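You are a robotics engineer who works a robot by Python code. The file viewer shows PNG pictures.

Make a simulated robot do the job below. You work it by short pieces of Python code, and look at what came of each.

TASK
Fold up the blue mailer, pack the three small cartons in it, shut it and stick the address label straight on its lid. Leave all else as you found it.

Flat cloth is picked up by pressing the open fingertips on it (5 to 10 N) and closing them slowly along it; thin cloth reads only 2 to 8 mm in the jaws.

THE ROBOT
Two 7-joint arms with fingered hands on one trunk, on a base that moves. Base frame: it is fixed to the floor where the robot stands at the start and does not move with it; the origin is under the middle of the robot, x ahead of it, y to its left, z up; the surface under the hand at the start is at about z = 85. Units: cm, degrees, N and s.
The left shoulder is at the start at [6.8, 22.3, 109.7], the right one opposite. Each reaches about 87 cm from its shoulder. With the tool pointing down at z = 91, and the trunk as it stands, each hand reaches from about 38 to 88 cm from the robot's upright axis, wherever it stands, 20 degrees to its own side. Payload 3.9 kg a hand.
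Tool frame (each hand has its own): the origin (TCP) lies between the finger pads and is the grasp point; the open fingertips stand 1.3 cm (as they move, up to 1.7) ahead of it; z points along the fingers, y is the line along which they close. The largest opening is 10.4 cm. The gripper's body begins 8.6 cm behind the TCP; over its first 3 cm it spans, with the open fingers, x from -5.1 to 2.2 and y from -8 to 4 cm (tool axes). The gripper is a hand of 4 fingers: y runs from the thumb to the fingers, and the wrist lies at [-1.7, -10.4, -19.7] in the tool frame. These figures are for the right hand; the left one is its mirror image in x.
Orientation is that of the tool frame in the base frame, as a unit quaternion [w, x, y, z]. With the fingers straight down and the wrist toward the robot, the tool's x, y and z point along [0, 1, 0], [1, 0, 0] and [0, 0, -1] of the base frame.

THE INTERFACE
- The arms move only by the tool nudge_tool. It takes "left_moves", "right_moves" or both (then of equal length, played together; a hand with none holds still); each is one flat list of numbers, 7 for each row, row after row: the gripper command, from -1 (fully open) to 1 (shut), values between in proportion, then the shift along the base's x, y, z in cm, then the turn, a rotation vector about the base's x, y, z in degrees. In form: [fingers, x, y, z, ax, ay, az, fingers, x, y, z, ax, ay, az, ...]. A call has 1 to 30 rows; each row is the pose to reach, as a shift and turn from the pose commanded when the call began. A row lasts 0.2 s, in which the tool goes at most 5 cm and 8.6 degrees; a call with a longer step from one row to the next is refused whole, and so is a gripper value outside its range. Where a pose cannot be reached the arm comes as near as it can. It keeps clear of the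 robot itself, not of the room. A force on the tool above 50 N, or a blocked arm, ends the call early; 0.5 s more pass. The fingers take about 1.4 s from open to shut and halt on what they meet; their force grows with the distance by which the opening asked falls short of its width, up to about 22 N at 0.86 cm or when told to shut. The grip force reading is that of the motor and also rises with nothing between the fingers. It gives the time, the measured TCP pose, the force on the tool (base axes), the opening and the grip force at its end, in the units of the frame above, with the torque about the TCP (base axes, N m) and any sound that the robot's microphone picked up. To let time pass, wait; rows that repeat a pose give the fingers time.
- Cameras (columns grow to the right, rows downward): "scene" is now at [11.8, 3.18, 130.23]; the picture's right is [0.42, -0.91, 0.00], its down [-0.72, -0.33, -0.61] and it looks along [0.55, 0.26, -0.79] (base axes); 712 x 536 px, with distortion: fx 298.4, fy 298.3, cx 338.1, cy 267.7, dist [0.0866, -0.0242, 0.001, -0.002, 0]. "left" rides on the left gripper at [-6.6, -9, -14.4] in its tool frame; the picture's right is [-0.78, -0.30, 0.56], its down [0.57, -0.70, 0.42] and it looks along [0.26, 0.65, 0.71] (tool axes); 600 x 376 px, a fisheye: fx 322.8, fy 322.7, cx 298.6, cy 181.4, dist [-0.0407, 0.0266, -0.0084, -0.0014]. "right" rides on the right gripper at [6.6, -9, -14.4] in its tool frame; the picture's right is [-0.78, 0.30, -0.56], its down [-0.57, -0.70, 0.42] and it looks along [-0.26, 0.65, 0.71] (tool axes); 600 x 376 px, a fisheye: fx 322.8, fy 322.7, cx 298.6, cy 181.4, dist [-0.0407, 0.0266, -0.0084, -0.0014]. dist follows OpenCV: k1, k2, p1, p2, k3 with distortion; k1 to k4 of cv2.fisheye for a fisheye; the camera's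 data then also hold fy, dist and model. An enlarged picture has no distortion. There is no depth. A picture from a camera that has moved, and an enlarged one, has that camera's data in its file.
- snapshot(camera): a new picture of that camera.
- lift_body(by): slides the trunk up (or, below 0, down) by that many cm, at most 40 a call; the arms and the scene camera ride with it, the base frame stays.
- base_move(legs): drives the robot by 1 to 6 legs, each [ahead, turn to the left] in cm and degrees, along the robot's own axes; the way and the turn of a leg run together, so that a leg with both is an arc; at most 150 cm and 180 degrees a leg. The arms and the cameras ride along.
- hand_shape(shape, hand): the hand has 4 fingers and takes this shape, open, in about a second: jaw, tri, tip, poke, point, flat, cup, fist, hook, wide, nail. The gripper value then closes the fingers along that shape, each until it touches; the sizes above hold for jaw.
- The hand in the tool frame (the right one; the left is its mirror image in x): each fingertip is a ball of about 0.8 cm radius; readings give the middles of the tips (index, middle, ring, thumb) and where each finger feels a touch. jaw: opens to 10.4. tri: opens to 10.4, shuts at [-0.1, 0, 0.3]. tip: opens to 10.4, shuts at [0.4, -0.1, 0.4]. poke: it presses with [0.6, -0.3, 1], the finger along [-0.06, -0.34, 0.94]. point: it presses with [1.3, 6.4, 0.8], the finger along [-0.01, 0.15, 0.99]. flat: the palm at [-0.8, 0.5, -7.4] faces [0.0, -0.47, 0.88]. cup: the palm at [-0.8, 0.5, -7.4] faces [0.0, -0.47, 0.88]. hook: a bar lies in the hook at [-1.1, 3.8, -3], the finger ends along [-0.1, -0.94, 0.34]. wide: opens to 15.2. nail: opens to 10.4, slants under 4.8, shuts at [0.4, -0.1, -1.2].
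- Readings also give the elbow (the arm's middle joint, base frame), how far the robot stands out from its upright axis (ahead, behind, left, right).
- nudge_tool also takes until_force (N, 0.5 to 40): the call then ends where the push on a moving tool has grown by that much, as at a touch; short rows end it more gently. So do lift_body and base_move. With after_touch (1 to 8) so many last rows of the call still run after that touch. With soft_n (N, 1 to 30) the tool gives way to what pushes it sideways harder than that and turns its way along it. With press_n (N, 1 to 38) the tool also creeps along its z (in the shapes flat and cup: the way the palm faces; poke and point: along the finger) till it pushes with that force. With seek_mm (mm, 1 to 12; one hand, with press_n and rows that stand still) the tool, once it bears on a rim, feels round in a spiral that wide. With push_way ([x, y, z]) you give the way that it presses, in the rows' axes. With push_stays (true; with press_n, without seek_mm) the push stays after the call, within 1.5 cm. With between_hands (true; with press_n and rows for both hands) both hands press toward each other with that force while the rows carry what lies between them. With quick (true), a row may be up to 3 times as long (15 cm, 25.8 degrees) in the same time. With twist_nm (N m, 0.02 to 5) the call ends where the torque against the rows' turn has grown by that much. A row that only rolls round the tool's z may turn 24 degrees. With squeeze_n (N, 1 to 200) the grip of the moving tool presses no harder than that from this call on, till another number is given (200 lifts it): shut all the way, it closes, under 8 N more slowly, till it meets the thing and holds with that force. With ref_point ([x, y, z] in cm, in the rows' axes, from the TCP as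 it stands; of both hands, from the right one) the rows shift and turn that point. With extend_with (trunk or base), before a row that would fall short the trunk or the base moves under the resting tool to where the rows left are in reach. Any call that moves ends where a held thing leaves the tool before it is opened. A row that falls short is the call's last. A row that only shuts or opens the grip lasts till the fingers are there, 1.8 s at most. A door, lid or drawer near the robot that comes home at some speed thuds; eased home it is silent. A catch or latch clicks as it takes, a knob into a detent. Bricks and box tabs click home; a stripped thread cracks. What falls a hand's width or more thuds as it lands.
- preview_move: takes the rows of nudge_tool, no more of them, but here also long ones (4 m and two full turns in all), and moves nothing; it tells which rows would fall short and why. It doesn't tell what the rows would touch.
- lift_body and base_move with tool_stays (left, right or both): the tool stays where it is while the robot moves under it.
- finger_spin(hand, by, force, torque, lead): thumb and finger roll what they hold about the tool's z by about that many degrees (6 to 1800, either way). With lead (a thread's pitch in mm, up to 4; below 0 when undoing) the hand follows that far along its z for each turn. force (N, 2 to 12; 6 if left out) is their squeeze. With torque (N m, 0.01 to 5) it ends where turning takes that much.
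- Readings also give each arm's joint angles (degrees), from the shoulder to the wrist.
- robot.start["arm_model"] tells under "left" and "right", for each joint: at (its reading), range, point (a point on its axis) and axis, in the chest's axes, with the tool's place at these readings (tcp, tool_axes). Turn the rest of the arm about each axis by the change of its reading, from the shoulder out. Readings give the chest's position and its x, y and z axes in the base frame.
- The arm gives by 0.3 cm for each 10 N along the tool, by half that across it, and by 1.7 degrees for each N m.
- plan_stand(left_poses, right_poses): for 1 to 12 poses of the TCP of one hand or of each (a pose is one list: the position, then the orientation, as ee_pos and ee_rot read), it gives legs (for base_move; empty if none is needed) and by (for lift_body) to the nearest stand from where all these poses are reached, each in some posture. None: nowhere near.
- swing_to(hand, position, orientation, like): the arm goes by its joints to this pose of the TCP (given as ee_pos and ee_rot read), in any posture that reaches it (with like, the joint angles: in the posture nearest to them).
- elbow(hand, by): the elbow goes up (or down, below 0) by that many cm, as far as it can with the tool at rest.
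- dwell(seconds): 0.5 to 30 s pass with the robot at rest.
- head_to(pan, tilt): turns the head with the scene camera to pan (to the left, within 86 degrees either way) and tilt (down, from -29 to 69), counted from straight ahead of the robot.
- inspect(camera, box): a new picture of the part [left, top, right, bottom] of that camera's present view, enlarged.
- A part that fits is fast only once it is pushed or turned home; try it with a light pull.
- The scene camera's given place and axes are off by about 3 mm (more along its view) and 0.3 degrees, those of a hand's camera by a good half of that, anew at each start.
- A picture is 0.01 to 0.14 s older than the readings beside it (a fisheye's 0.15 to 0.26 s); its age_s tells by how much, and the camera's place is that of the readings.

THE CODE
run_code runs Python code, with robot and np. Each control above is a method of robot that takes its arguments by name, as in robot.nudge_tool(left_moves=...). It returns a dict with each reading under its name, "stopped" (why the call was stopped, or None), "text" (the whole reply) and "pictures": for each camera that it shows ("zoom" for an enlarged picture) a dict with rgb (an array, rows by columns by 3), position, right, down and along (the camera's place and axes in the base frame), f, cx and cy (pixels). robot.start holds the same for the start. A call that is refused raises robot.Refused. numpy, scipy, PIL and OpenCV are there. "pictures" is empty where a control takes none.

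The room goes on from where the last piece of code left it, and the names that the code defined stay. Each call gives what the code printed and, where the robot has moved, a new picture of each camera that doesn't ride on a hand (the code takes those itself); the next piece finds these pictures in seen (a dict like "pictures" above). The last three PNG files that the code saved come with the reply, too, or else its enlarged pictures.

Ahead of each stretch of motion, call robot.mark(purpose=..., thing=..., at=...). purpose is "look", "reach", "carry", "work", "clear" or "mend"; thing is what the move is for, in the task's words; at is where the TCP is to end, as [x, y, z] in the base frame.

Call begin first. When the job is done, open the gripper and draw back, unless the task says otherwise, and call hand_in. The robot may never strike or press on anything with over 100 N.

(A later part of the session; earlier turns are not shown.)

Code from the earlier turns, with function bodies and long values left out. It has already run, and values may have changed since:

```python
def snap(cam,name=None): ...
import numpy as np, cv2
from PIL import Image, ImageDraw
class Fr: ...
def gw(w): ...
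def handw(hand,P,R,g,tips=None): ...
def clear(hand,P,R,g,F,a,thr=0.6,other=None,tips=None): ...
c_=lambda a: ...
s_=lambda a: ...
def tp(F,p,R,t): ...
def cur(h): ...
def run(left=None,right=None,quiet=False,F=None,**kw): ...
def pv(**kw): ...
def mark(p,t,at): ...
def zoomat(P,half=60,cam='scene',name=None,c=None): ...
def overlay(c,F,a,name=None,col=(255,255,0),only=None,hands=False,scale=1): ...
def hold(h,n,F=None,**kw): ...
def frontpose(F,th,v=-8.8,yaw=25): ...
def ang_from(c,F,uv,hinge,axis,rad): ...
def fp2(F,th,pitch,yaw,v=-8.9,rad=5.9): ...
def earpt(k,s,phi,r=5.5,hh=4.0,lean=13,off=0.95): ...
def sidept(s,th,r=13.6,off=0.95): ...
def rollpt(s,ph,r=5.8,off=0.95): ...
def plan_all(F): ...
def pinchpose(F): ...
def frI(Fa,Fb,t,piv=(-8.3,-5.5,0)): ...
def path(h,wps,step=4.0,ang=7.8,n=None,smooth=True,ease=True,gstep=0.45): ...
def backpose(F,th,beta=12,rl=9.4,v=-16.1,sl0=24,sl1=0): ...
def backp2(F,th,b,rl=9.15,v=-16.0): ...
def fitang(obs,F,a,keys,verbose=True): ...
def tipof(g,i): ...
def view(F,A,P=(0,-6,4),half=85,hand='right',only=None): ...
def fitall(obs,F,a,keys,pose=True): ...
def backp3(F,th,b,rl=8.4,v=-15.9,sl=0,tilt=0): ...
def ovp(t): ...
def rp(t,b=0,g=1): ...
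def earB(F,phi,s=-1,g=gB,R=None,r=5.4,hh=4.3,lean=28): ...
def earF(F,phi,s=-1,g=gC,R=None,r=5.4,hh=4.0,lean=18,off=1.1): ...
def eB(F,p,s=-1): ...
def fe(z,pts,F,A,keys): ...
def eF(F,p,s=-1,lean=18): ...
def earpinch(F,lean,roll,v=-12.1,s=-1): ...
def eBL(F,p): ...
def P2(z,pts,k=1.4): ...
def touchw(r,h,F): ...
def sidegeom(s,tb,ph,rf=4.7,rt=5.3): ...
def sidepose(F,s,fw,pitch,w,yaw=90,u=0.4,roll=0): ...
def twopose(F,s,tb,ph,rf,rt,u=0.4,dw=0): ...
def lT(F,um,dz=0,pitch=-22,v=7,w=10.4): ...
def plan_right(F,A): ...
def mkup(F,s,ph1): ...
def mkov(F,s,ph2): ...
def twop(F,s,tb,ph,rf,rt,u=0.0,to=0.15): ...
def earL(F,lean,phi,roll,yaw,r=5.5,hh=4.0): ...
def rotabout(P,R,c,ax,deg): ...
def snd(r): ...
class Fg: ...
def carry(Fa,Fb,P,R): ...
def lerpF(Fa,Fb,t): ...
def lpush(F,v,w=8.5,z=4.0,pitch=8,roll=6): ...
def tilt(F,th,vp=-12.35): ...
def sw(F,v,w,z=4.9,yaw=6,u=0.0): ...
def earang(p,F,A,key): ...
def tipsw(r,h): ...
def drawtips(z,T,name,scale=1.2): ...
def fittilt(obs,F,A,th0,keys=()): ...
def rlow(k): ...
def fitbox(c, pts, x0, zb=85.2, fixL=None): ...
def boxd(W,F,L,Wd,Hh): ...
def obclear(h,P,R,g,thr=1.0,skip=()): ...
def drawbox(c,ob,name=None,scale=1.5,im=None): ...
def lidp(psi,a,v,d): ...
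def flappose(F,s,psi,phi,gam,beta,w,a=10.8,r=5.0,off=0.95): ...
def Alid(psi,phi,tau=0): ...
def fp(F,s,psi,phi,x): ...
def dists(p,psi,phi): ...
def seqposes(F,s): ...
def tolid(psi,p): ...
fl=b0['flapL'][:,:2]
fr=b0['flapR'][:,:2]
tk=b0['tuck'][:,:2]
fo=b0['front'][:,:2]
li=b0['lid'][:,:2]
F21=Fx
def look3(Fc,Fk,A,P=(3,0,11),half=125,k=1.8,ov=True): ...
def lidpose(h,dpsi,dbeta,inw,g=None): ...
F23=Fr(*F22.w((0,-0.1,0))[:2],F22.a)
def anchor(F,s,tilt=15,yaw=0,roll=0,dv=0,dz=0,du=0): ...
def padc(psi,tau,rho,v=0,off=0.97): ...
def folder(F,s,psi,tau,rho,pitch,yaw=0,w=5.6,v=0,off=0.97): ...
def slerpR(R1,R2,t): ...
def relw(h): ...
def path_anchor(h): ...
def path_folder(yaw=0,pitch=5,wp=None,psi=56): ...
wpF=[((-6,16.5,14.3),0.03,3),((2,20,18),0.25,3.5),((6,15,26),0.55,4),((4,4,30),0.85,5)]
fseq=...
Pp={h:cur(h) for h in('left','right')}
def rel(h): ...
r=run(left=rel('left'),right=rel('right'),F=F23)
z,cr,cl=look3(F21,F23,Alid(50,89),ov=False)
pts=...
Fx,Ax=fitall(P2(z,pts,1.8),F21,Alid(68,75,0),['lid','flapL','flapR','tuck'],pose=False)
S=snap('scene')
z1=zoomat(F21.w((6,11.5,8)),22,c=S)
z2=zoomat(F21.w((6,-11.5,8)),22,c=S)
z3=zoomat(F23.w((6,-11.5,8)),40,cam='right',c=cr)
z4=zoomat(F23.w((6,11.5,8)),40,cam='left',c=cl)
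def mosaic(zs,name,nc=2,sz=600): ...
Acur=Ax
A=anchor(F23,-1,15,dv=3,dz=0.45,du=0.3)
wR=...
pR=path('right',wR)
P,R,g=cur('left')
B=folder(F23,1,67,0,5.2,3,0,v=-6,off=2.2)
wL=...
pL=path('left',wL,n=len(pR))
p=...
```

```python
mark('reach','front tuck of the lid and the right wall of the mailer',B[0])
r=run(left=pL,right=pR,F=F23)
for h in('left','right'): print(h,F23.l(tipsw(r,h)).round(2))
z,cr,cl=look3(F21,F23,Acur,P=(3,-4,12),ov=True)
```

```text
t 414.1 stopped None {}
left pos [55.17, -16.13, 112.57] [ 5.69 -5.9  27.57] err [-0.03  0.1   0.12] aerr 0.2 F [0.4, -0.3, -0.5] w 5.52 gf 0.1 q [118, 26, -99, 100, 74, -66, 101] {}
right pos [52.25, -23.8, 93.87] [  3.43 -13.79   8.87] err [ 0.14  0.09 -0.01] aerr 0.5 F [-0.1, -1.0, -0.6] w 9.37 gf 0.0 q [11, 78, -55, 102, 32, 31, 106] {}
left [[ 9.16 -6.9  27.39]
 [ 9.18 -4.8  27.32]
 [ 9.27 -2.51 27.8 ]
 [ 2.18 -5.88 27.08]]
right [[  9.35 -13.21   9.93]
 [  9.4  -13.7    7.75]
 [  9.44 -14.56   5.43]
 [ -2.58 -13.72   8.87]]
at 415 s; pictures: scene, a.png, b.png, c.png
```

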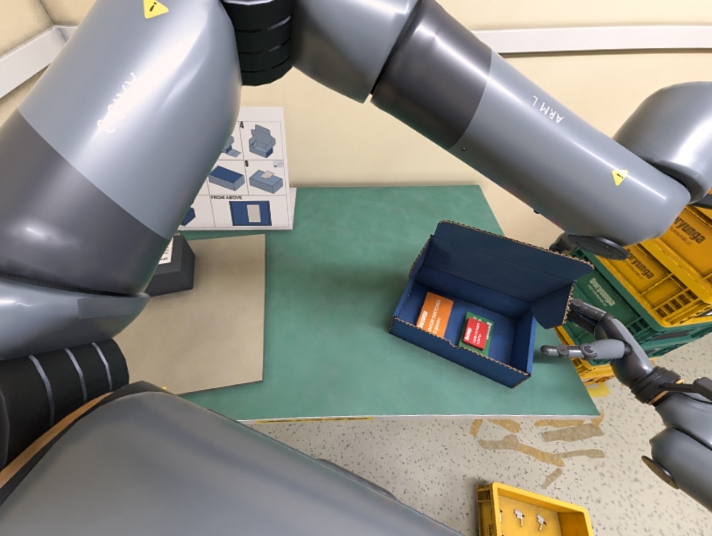

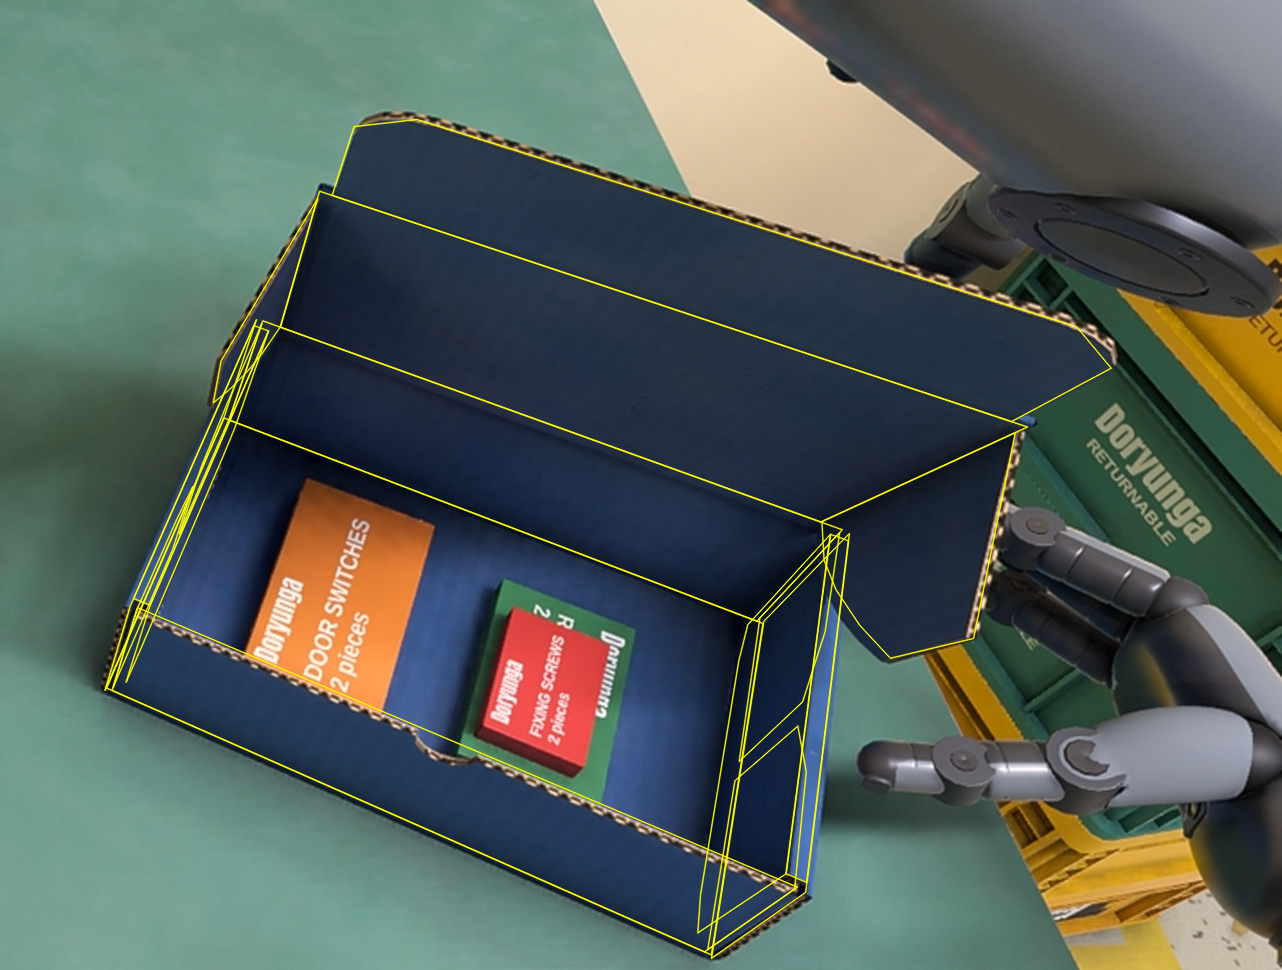

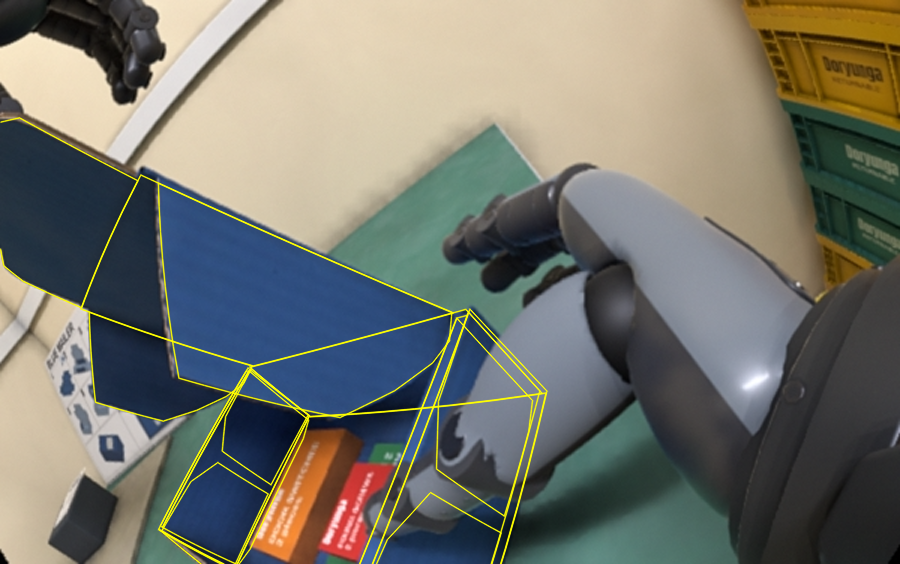

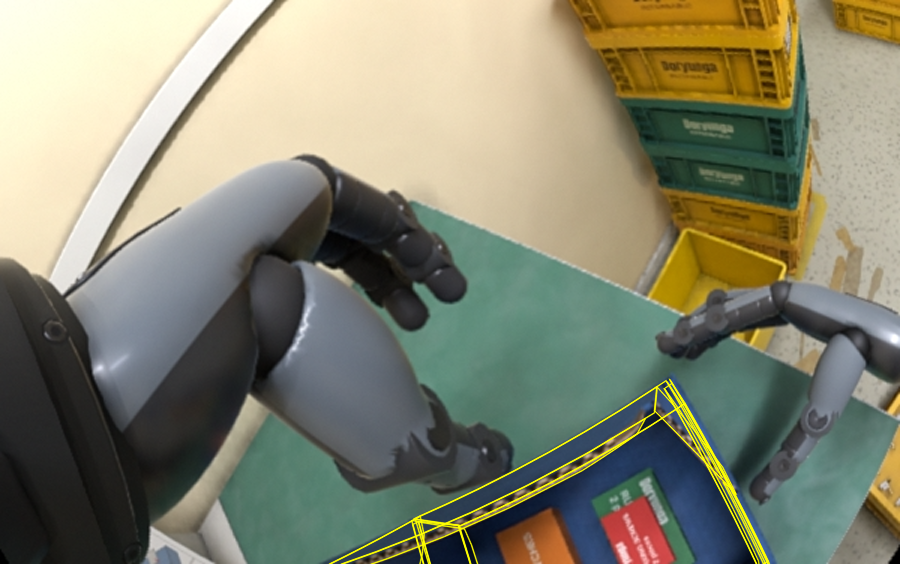

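```python
A=anchor(F23,-1,15,dv=-0.1,dz=0.3,du=0.25)
mark('reach','right wall of the mailer, to steady it',A[0])
r=run(right=path('right',[A],n=2),F=F23)
mark('work','hold the mailer down',A[0])
r=hold('right',14,F=F23)
print(F23.l(tipsw(r,'right')).round(2))
z,cr,cl=look3(F21,F23,Acur,P=(3,-4,12),ov=True)
```

```text
t 416.0 stopped None {}
left pos [55.21, -16.11, 112.54] [ 5.73 -5.88 27.54] err [0.01 0.12 0.09] aerr 0.2 F [1.0, 0.1, 1.3] w 5.52 gf 0.1 q [118, 26, -99, 100, 74, -66, 101] {}
right pos [52.34, -20.73, 93.82] [  3.26 -10.73   8.82] err [0.02 0.07 0.09] aerr 0.4 F [-0.3, -0.6, 0.1] w 9.37 gf 0.1 q [11, 75, -53, 104, 33, 26, 104] {}
t 417.1 stopped None {}
left pos [55.14, -16.15, 112.56] [ 5.66 -5.92 27.56] err [-0.06  0.08  0.11] aerr 0.2 F [0.3, 0.6, -1.0] w 5.52 gf 0.0 q [118, 26, -99, 100, 74, -66, 101] {'left_mean force': [-0.18, 0.36, 0.2]}
right pos [52.37, -20.79, 92.53] [  3.3  -10.78   7.53] err [0. 0. 0.] aerr 0.0 F [0.0, -1.1, 8.9] w 9.37 gf 0.1 q [12, 73, -55, 102, 32, 27, 104] {'right_mean force': [0.14, -0.94, 4.36], 'right_touch': [None, None, None, [-0.1, -5.77, -0.96]]}
[[  9.22 -10.18   8.54]
 [  9.26 -10.68   6.37]
 [  9.28 -11.54   4.05]
 [ -2.79 -10.61   8.01]]
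at 418 s; pictures: scene, a.png, b.png, c.png
```

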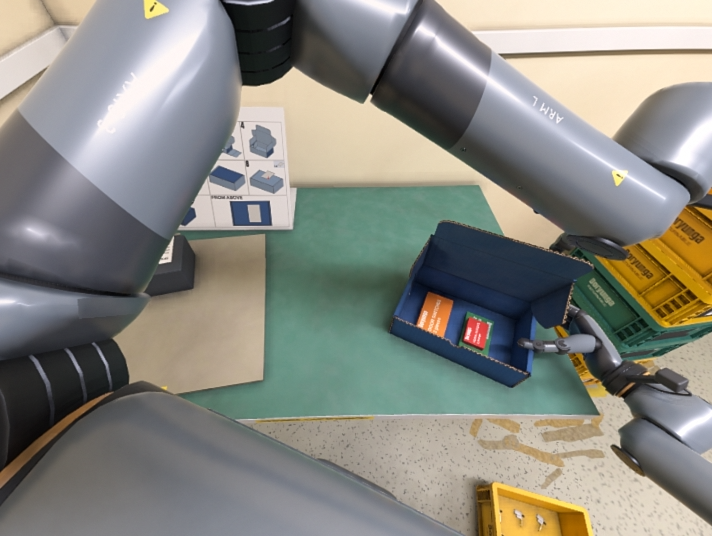

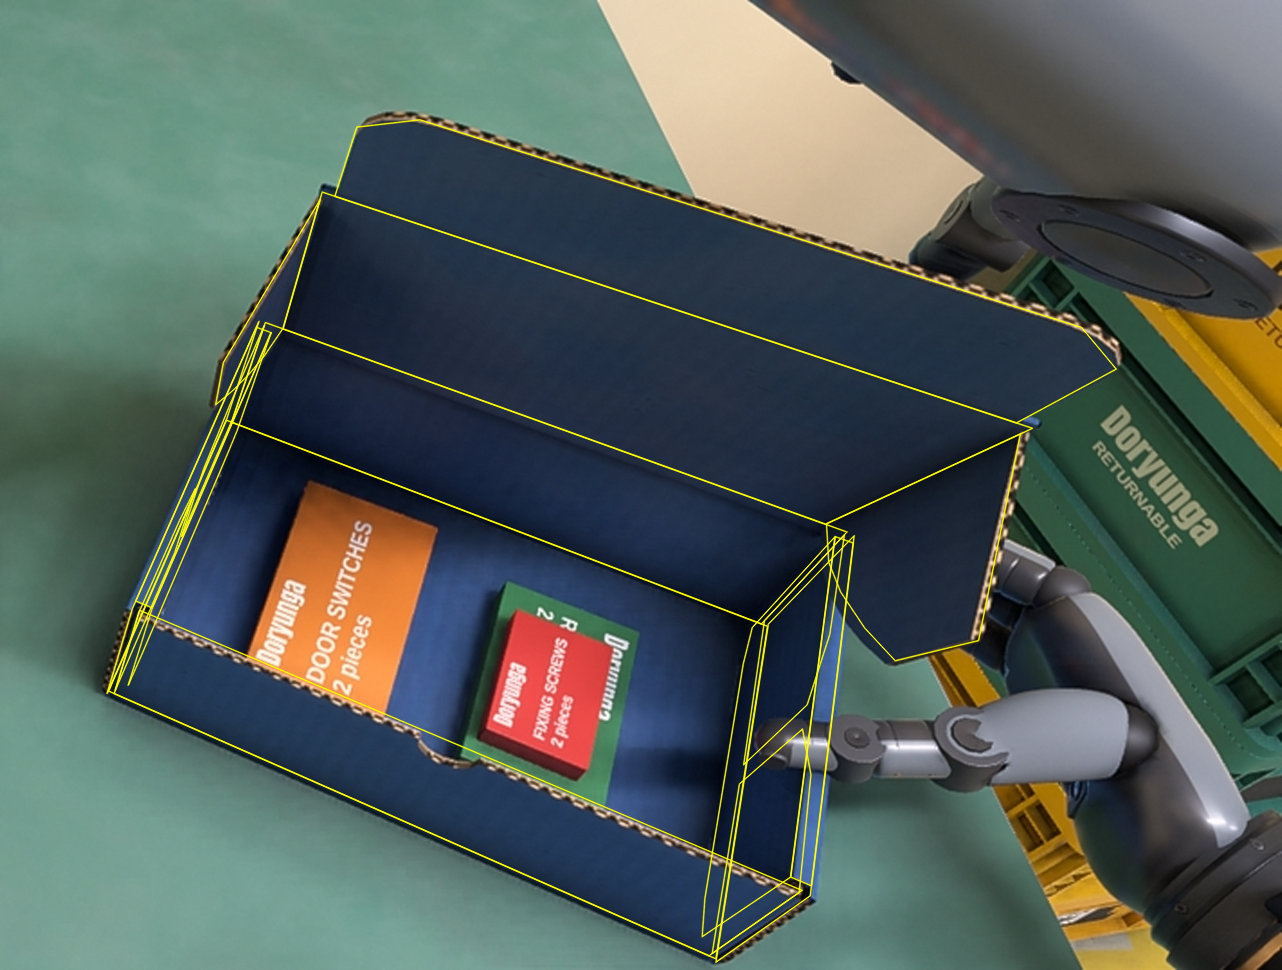

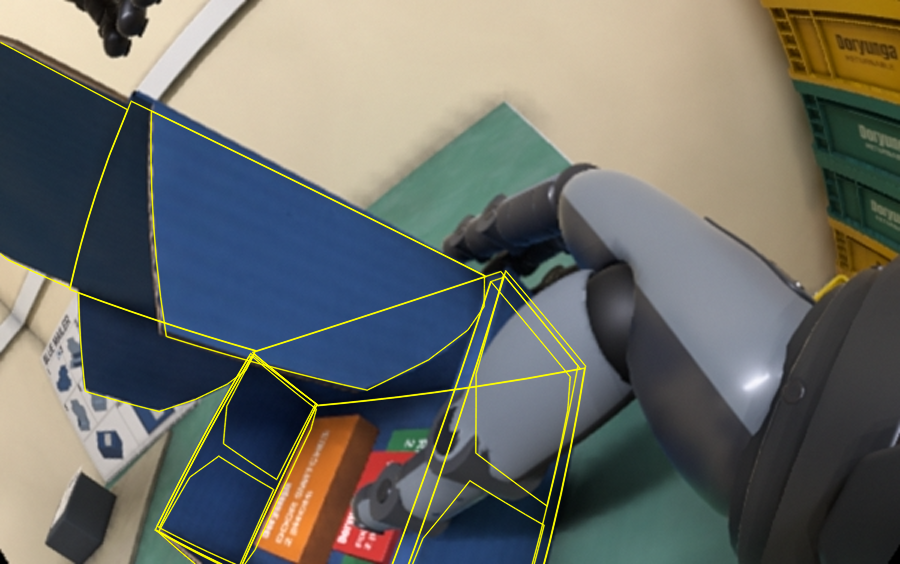

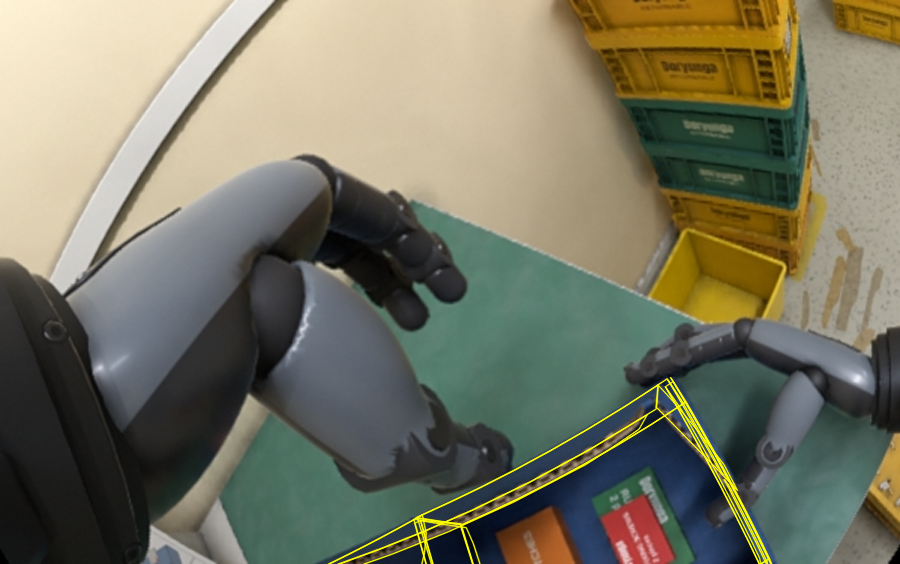

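```python
FT=[(66,1,5.2,3),(62,5,5.2,4),(57,12,5.2,5),(52,20,5.2,7),(48,30,5.2,9),(45,42,5.2,12),(44,55,5.2,15),(44,68,5.1,19),(44,80,5,23),(44,92,4.8,26),(44,101,4.6,29)]
ft=[folder(F23,1,*q,v=-6) for q in FT]
for q,p in zip(FT,ft): print(q,F23.l(p[0]).round(1),clear('left',*p,F23,Alid(q[0],90,q[1]),0.4,other=handw('right',*cur('right'))))
pv(left=ft+[folder(F23,1,*q,v=-6) for q in[(35,102,4.3,29),(27,102,4.1,29),(20,102,4,29),(12,97,2.7,26),(5,92,1.5,22)]])
```

```text
(66, 1, 5.2, 3) [ 4.2 -6.  26.8] ['tuck/thumb 0.1']
(62, 5, 5.2, 4) [ 2.5 -6.  26.2] ['tuck/thumb 0.1']
(57, 12, 5.2, 5) [ 0.4 -6.  25. ] ['tuck/thumb 0.1']
(52, 20, 5.2, 7) [-1.6 -6.  23.6] ['tuck/thumb 0.1']
(48, 30, 5.2, 9) [-3.2 -6.  22. ] ['tuck/thumb 0.1']
(45, 42, 5.2, 12) [-4.3 -6.  20.4] ['tuck/thumb 0.1']
(44, 55, 5.2, 15) [-4.7 -6.  19.1] ['tuck/thumb 0.1']
(44, 68, 5.1, 19) [-4.6 -6.  18.2] ['tuck/thumb 0.1']
(44, 80, 5, 23) [-4.2 -6.  17.4] ['tuck/thumb 0.1']
(44, 92, 4.8, 26) [-3.6 -6.  16.8] ['tuck/thumb 0.1']
(44, 101, 4.6, 29) [-3.1 -6.  16.6] ['tuck/thumb 0.1']
left 16 ['every row is in reach']
at 420 s; pictures: scene
```

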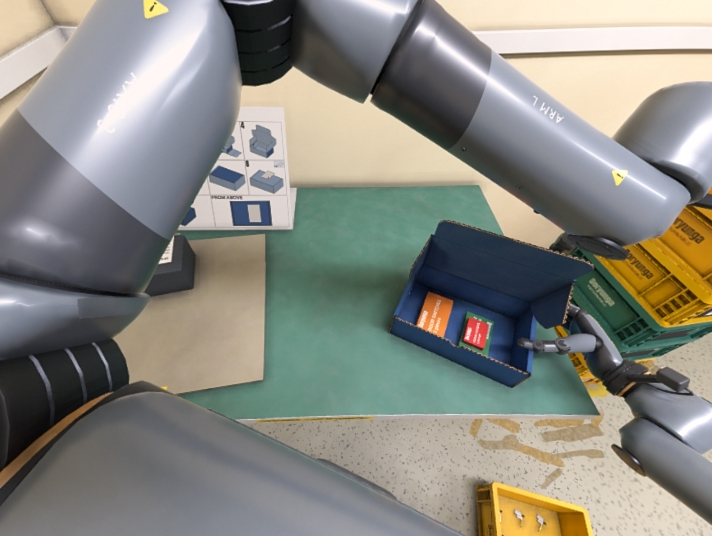

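```python
mark('work','fold the front tuck of the lid',ft[-1][0])
r=run(left=ft[:4],F=F23);snd(r)
for h in('left','right'): print(h,F23.l(tipsw(r,h)).round(2))
z,cr,cl=look3(F21,F23,Alid(50,89,15),P=(0,-3,12),ov=False)
```

```text
t 421.5 stopped None {}
left pos [47.82, -15.29, 109.02] [-1.7  -5.69 24.02] err [-0.05  0.32  0.41] aerr 0.4 F [3.3, 1.3, 5.0] w 5.28 gf 0.0 q [119, 27, -102, 116, 64, -70, 119] {'left_touch': [None, None, None, [-0.34, -3.74, 1.16]]}
right pos [52.33, -20.31, 92.76] [  3.22 -10.31   7.76] err [-0.04  0.48  0.23] aerr 0.4 F [-2.7, 3.6, 12.6] w 9.17 gf 0.0 q [11, 73, -55, 103, 32, 26, 104] {'right_touch': [None, None, None, [-0.46, -5.65, -0.89]]}
[]
left [[ 1.77 -6.69 24.12]
 [ 1.8  -4.59 24.05]
 [ 1.85 -2.3  24.53]
 [-4.95 -5.65 23.34]]
right [[  9.15  -9.74   8.74]
 [  9.17 -10.23   6.57]
 [  9.18 -11.09   4.25]
 [ -2.59 -10.22   7.84]]
at 423 s; pictures: scene, a.png, b.png, c.png
```

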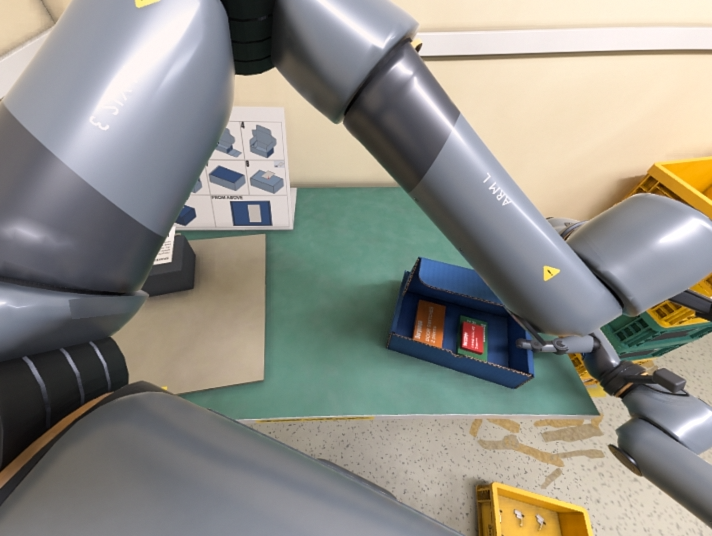

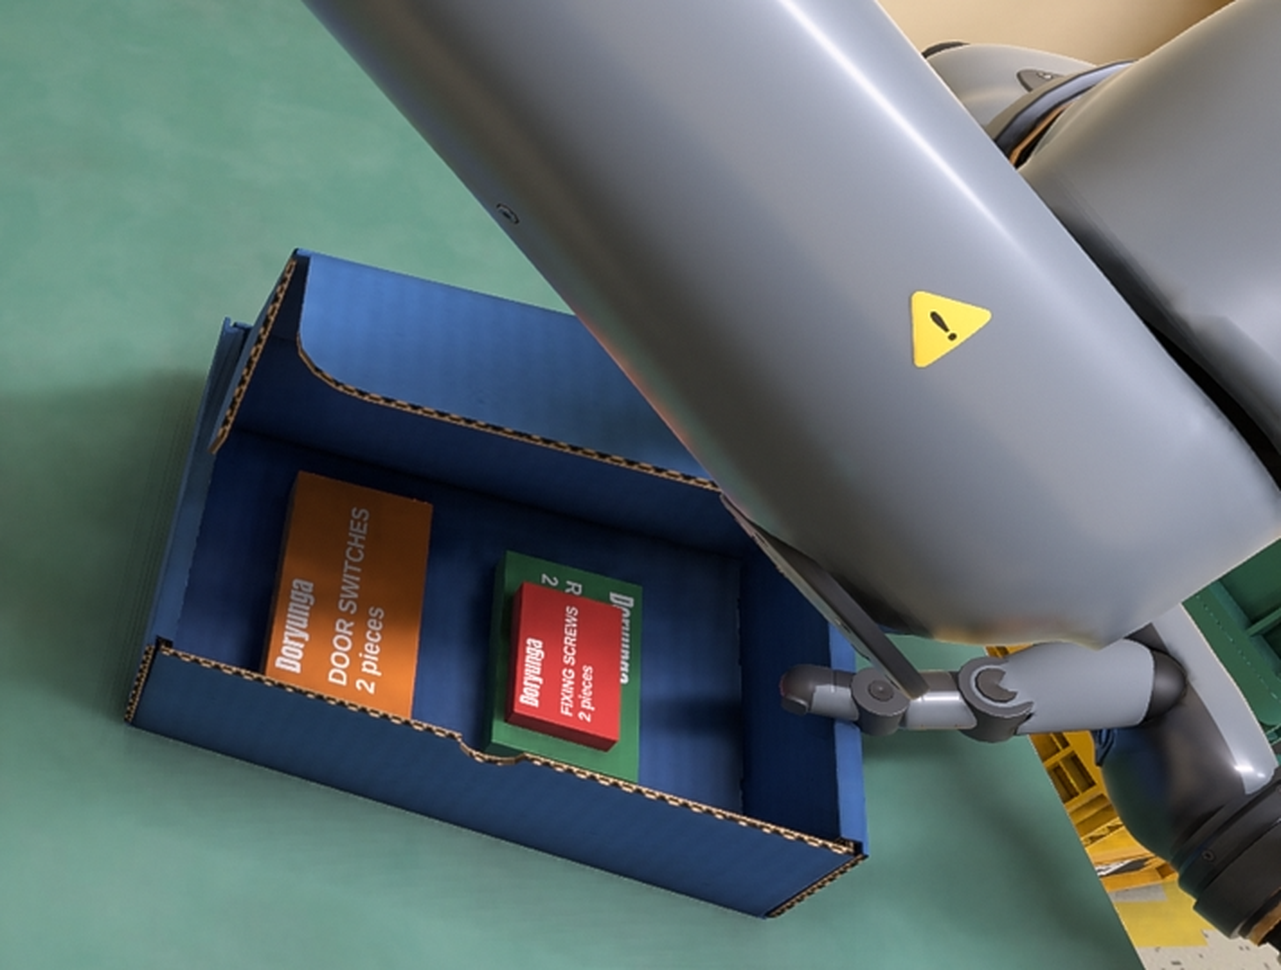

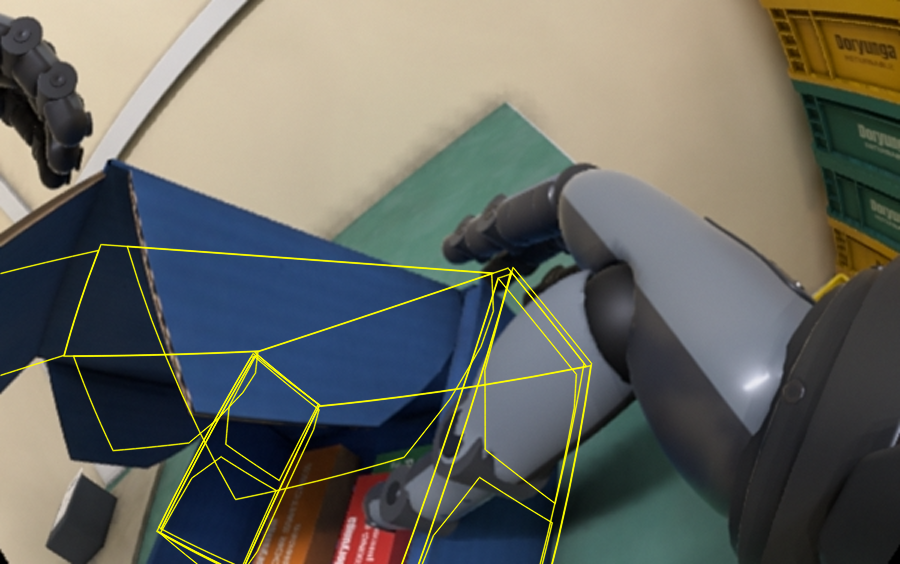

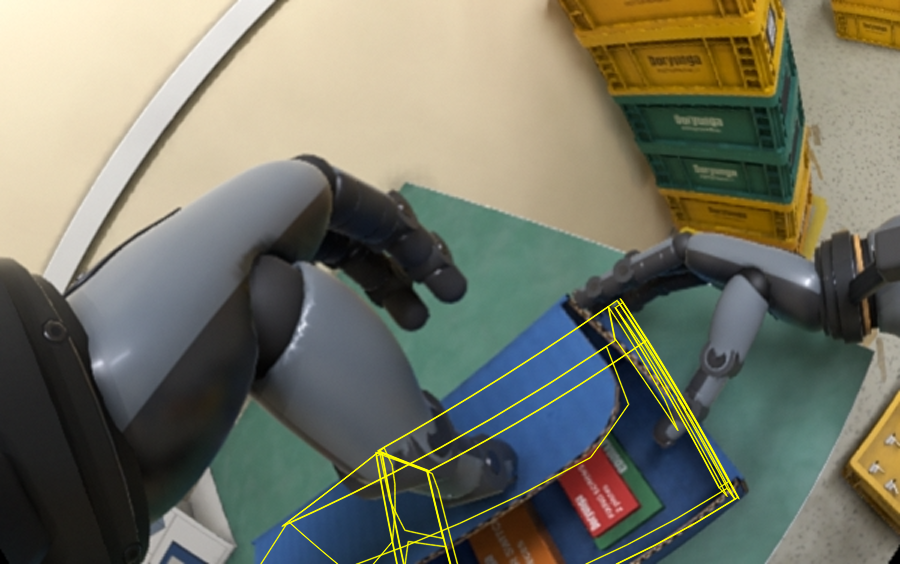

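```python
pts=[((155,645),'front',fo[2]),((860,848),'front',fo[1]),((131,718),'front',fo[3]),((768,914),'front',fo[0]),((296,251),'lid',li[2]),((213,452),'flapL',fl[5]),((352,392),'tuck',[37.1,8.3]),((300,335),'tuck',[34.9,10.7])]
obs=P2(z,pts,1.8)
obsL=[(cl,(563/1.5,298/1.5),'lid',li[1])];obsR=[(cr,(108/1.5,163/1.5),'lid',li[1]),(cr,(192/1.5,413/1.5),'flapR',fr[5]),(cr,(357/1.5,425/1.5),'flapR',fr[4])]
Fx,Ax=fitall(obs,F21,Alid(58,88,35),['lid','flapL','tuck']);print('psi',180-88.5-Ax['lid'])
Fk=Fr(Fx.o[0]-0.1,Fx.o[1]-0.35,Fx.a)
_,A2=fitall(obsL+obsR,Fk,Ax,['lid','flapR'],pose=False);print('psi',180-88.5-A2['lid'])
Ax['flapR']=A2['flapR']
overlay(z,Fx,Ax,'a.png',scale=1.8);overlay(cr,Fk,Ax,'b.png',scale=1.5);overlay(cl,Fk,Ax,'c.png',scale=1.5)
def tuckco(psi,tau,p):
    q=p-lidp(psi,15.25,0,0);return np.array([q@[-c_(psi-tau),0,s_(psi-tau)],p[1],q@[s_(psi-tau),0,c_(psi-tau)]])
print(tuckco(180-88.5-Ax['lid'],Ax['tuck'],Fk.l(tipsw(r,'left'))[3]),Fk.l(tipsw(r,'right')).round(2))
```

```text
F [48.16 -8.64] 3.6 {'lid': np.float64(32.1), 'flapL': np.float64(83.2), 'tuck': np.float64(41.6)} res [2, 0, -4, 0, 2, 3, -6, 0, -3, 5, 3, -7, 9, 2, -4, 0]
psi 59.38764772388125
F [48.06 -8.99] 3.6 {'lid': np.float64(30.8), 'flapR': np.float64(84.2)} res [2, 2, -3, 0, -8, -1, 5, 1]
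psi 60.698535727768395
[ 4.80416207 -5.75620945  1.43477095] [[  9.5  -11.88   8.74]
 [  9.45 -12.37   6.57]
 [  9.33 -13.22   4.25]
 [ -2.18 -10.62   7.84]]
at 423 s; pictures: a.png, b.png, c.png
```

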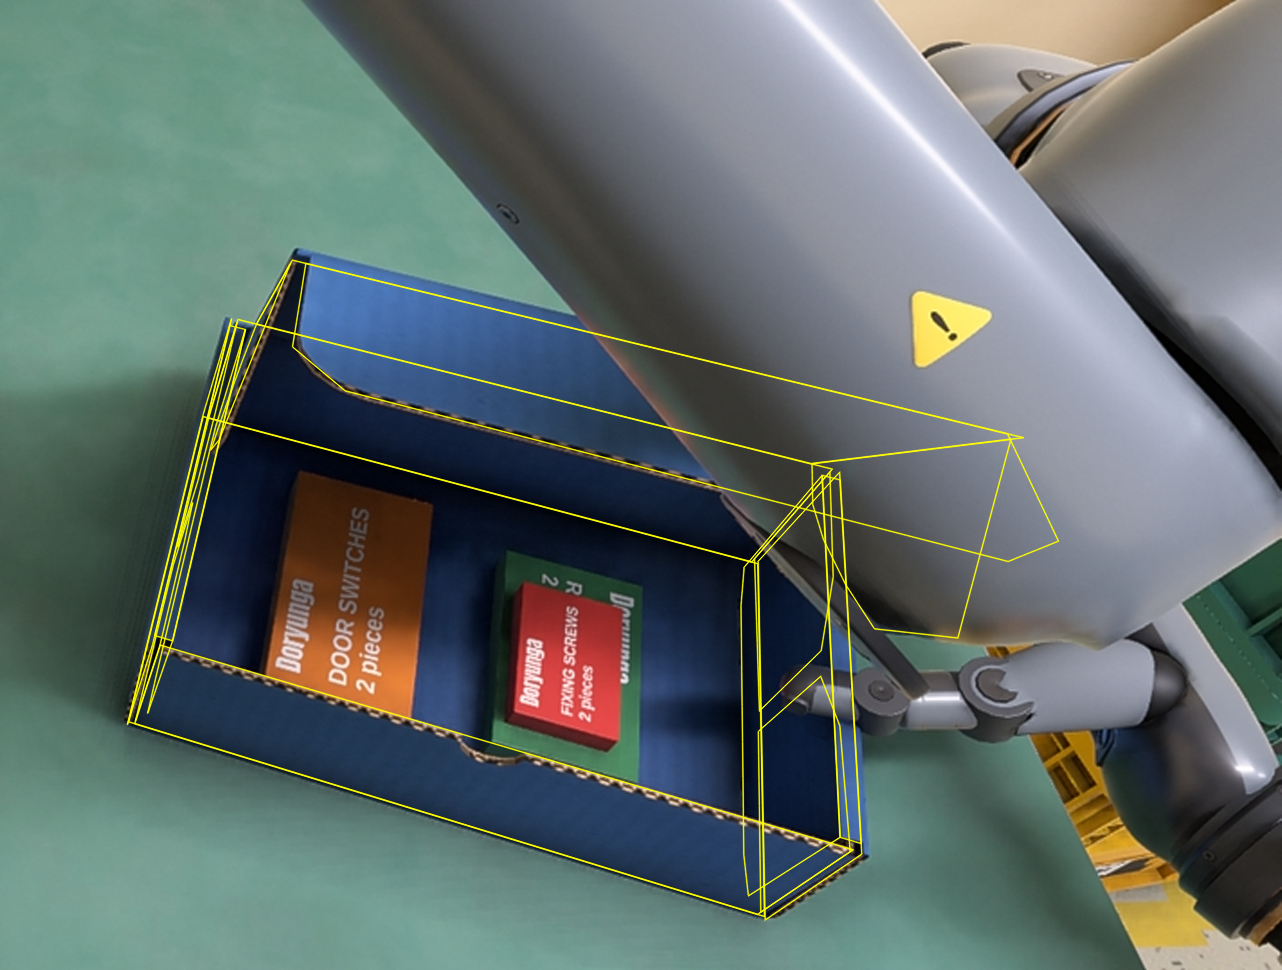

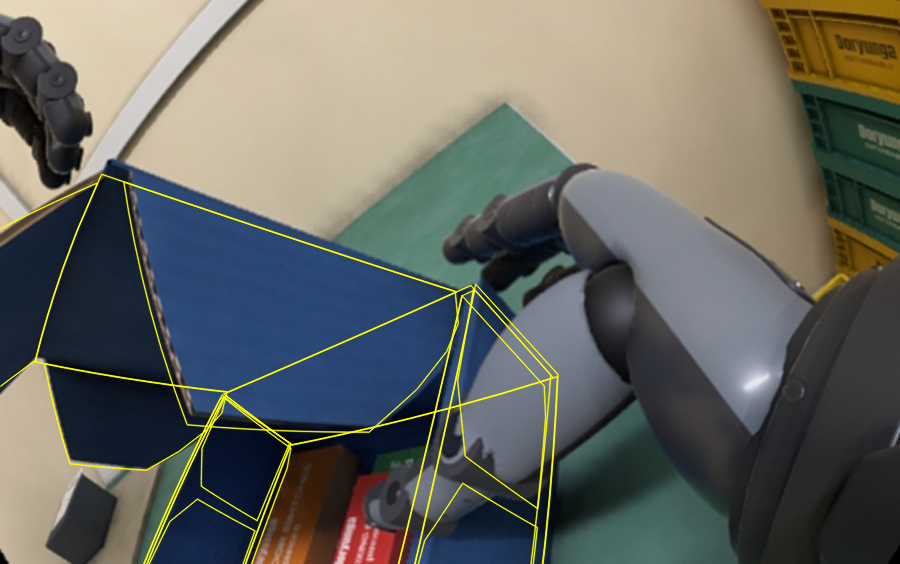

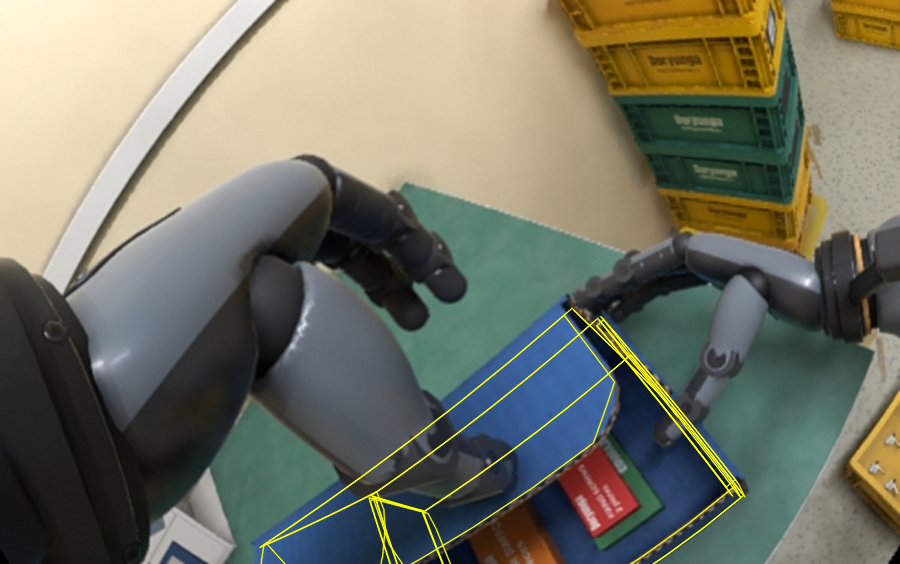

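```python
F24,F25=Fx,Fk
ft=[folder(F25,1,p_,t_,4.8,pi_,yw,v=-5.8) for p_,t_,pi_,yw in[(59.5,49,7,-6),(59,58,6,-3.5),(58,67,5,-1.5),(57,75,5,0)]]
print(F25.l(cur('left')[0]).round(1),[F25.l(p[0]).round(1).tolist() for p in ft])
mark('work','fold the front tuck of the lid',ft[-1][0])
r=run(left=ft,F=F25,squeeze_n=200);snd(r)
for h in('left','right'): print(h,F25.l(tipsw(r,h)).round(2))
z,cr,cl=look3(F24,F25,Alid(57,86,75),P=(0,-3,12),ov=True)
```

```text
[-0.6 -6.6 23.6] [[-0.6, -6.2, 23.0], [-1.0, -6.0, 22.1], [-1.3, -5.9, 21.0], [-1.5, -5.8, 20.1]]
t 424.0 stopped None {}
left pos [46.82, -14.76, 105.47] [-1.6  -5.68 20.47] err [-0.11  0.11  0.35] aerr 0.3 F [-0.4, -0.9, 3.5] w 5.52 gf 0.0 q [118, 23, -102, 114, 67, -74, 126] {'left_touch': [[-1.04, 2.88, 0.69], [1.04, 2.88, 0.77], None, [-0.33, -4.23, 1.16]]}
right pos [52.26, -20.51, 92.61] [  3.47 -11.76   7.61] err [-0.11  0.28  0.08] aerr 0.7 F [-3.6, 3.0, 14.2] w 9.01 gf 0.0 q [11, 73, -54, 103, 33, 25, 103] {'right_touch': [None, None, None, [-0.44, -5.78, -0.92]]}
[]
left [[ 2.01 -6.75 20.34]
 [ 1.99 -4.51 20.38]
 [ 1.99 -2.31 20.84]
 [-5.26 -5.6  19.97]]
right [[  9.42 -12.1    8.59]
 [  9.36 -12.6    6.42]
 [  9.24 -13.47   4.1 ]
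 [ -2.1  -10.79   7.71]]
at 425 s; pictures: scene, a.png, b.png, c.png
```

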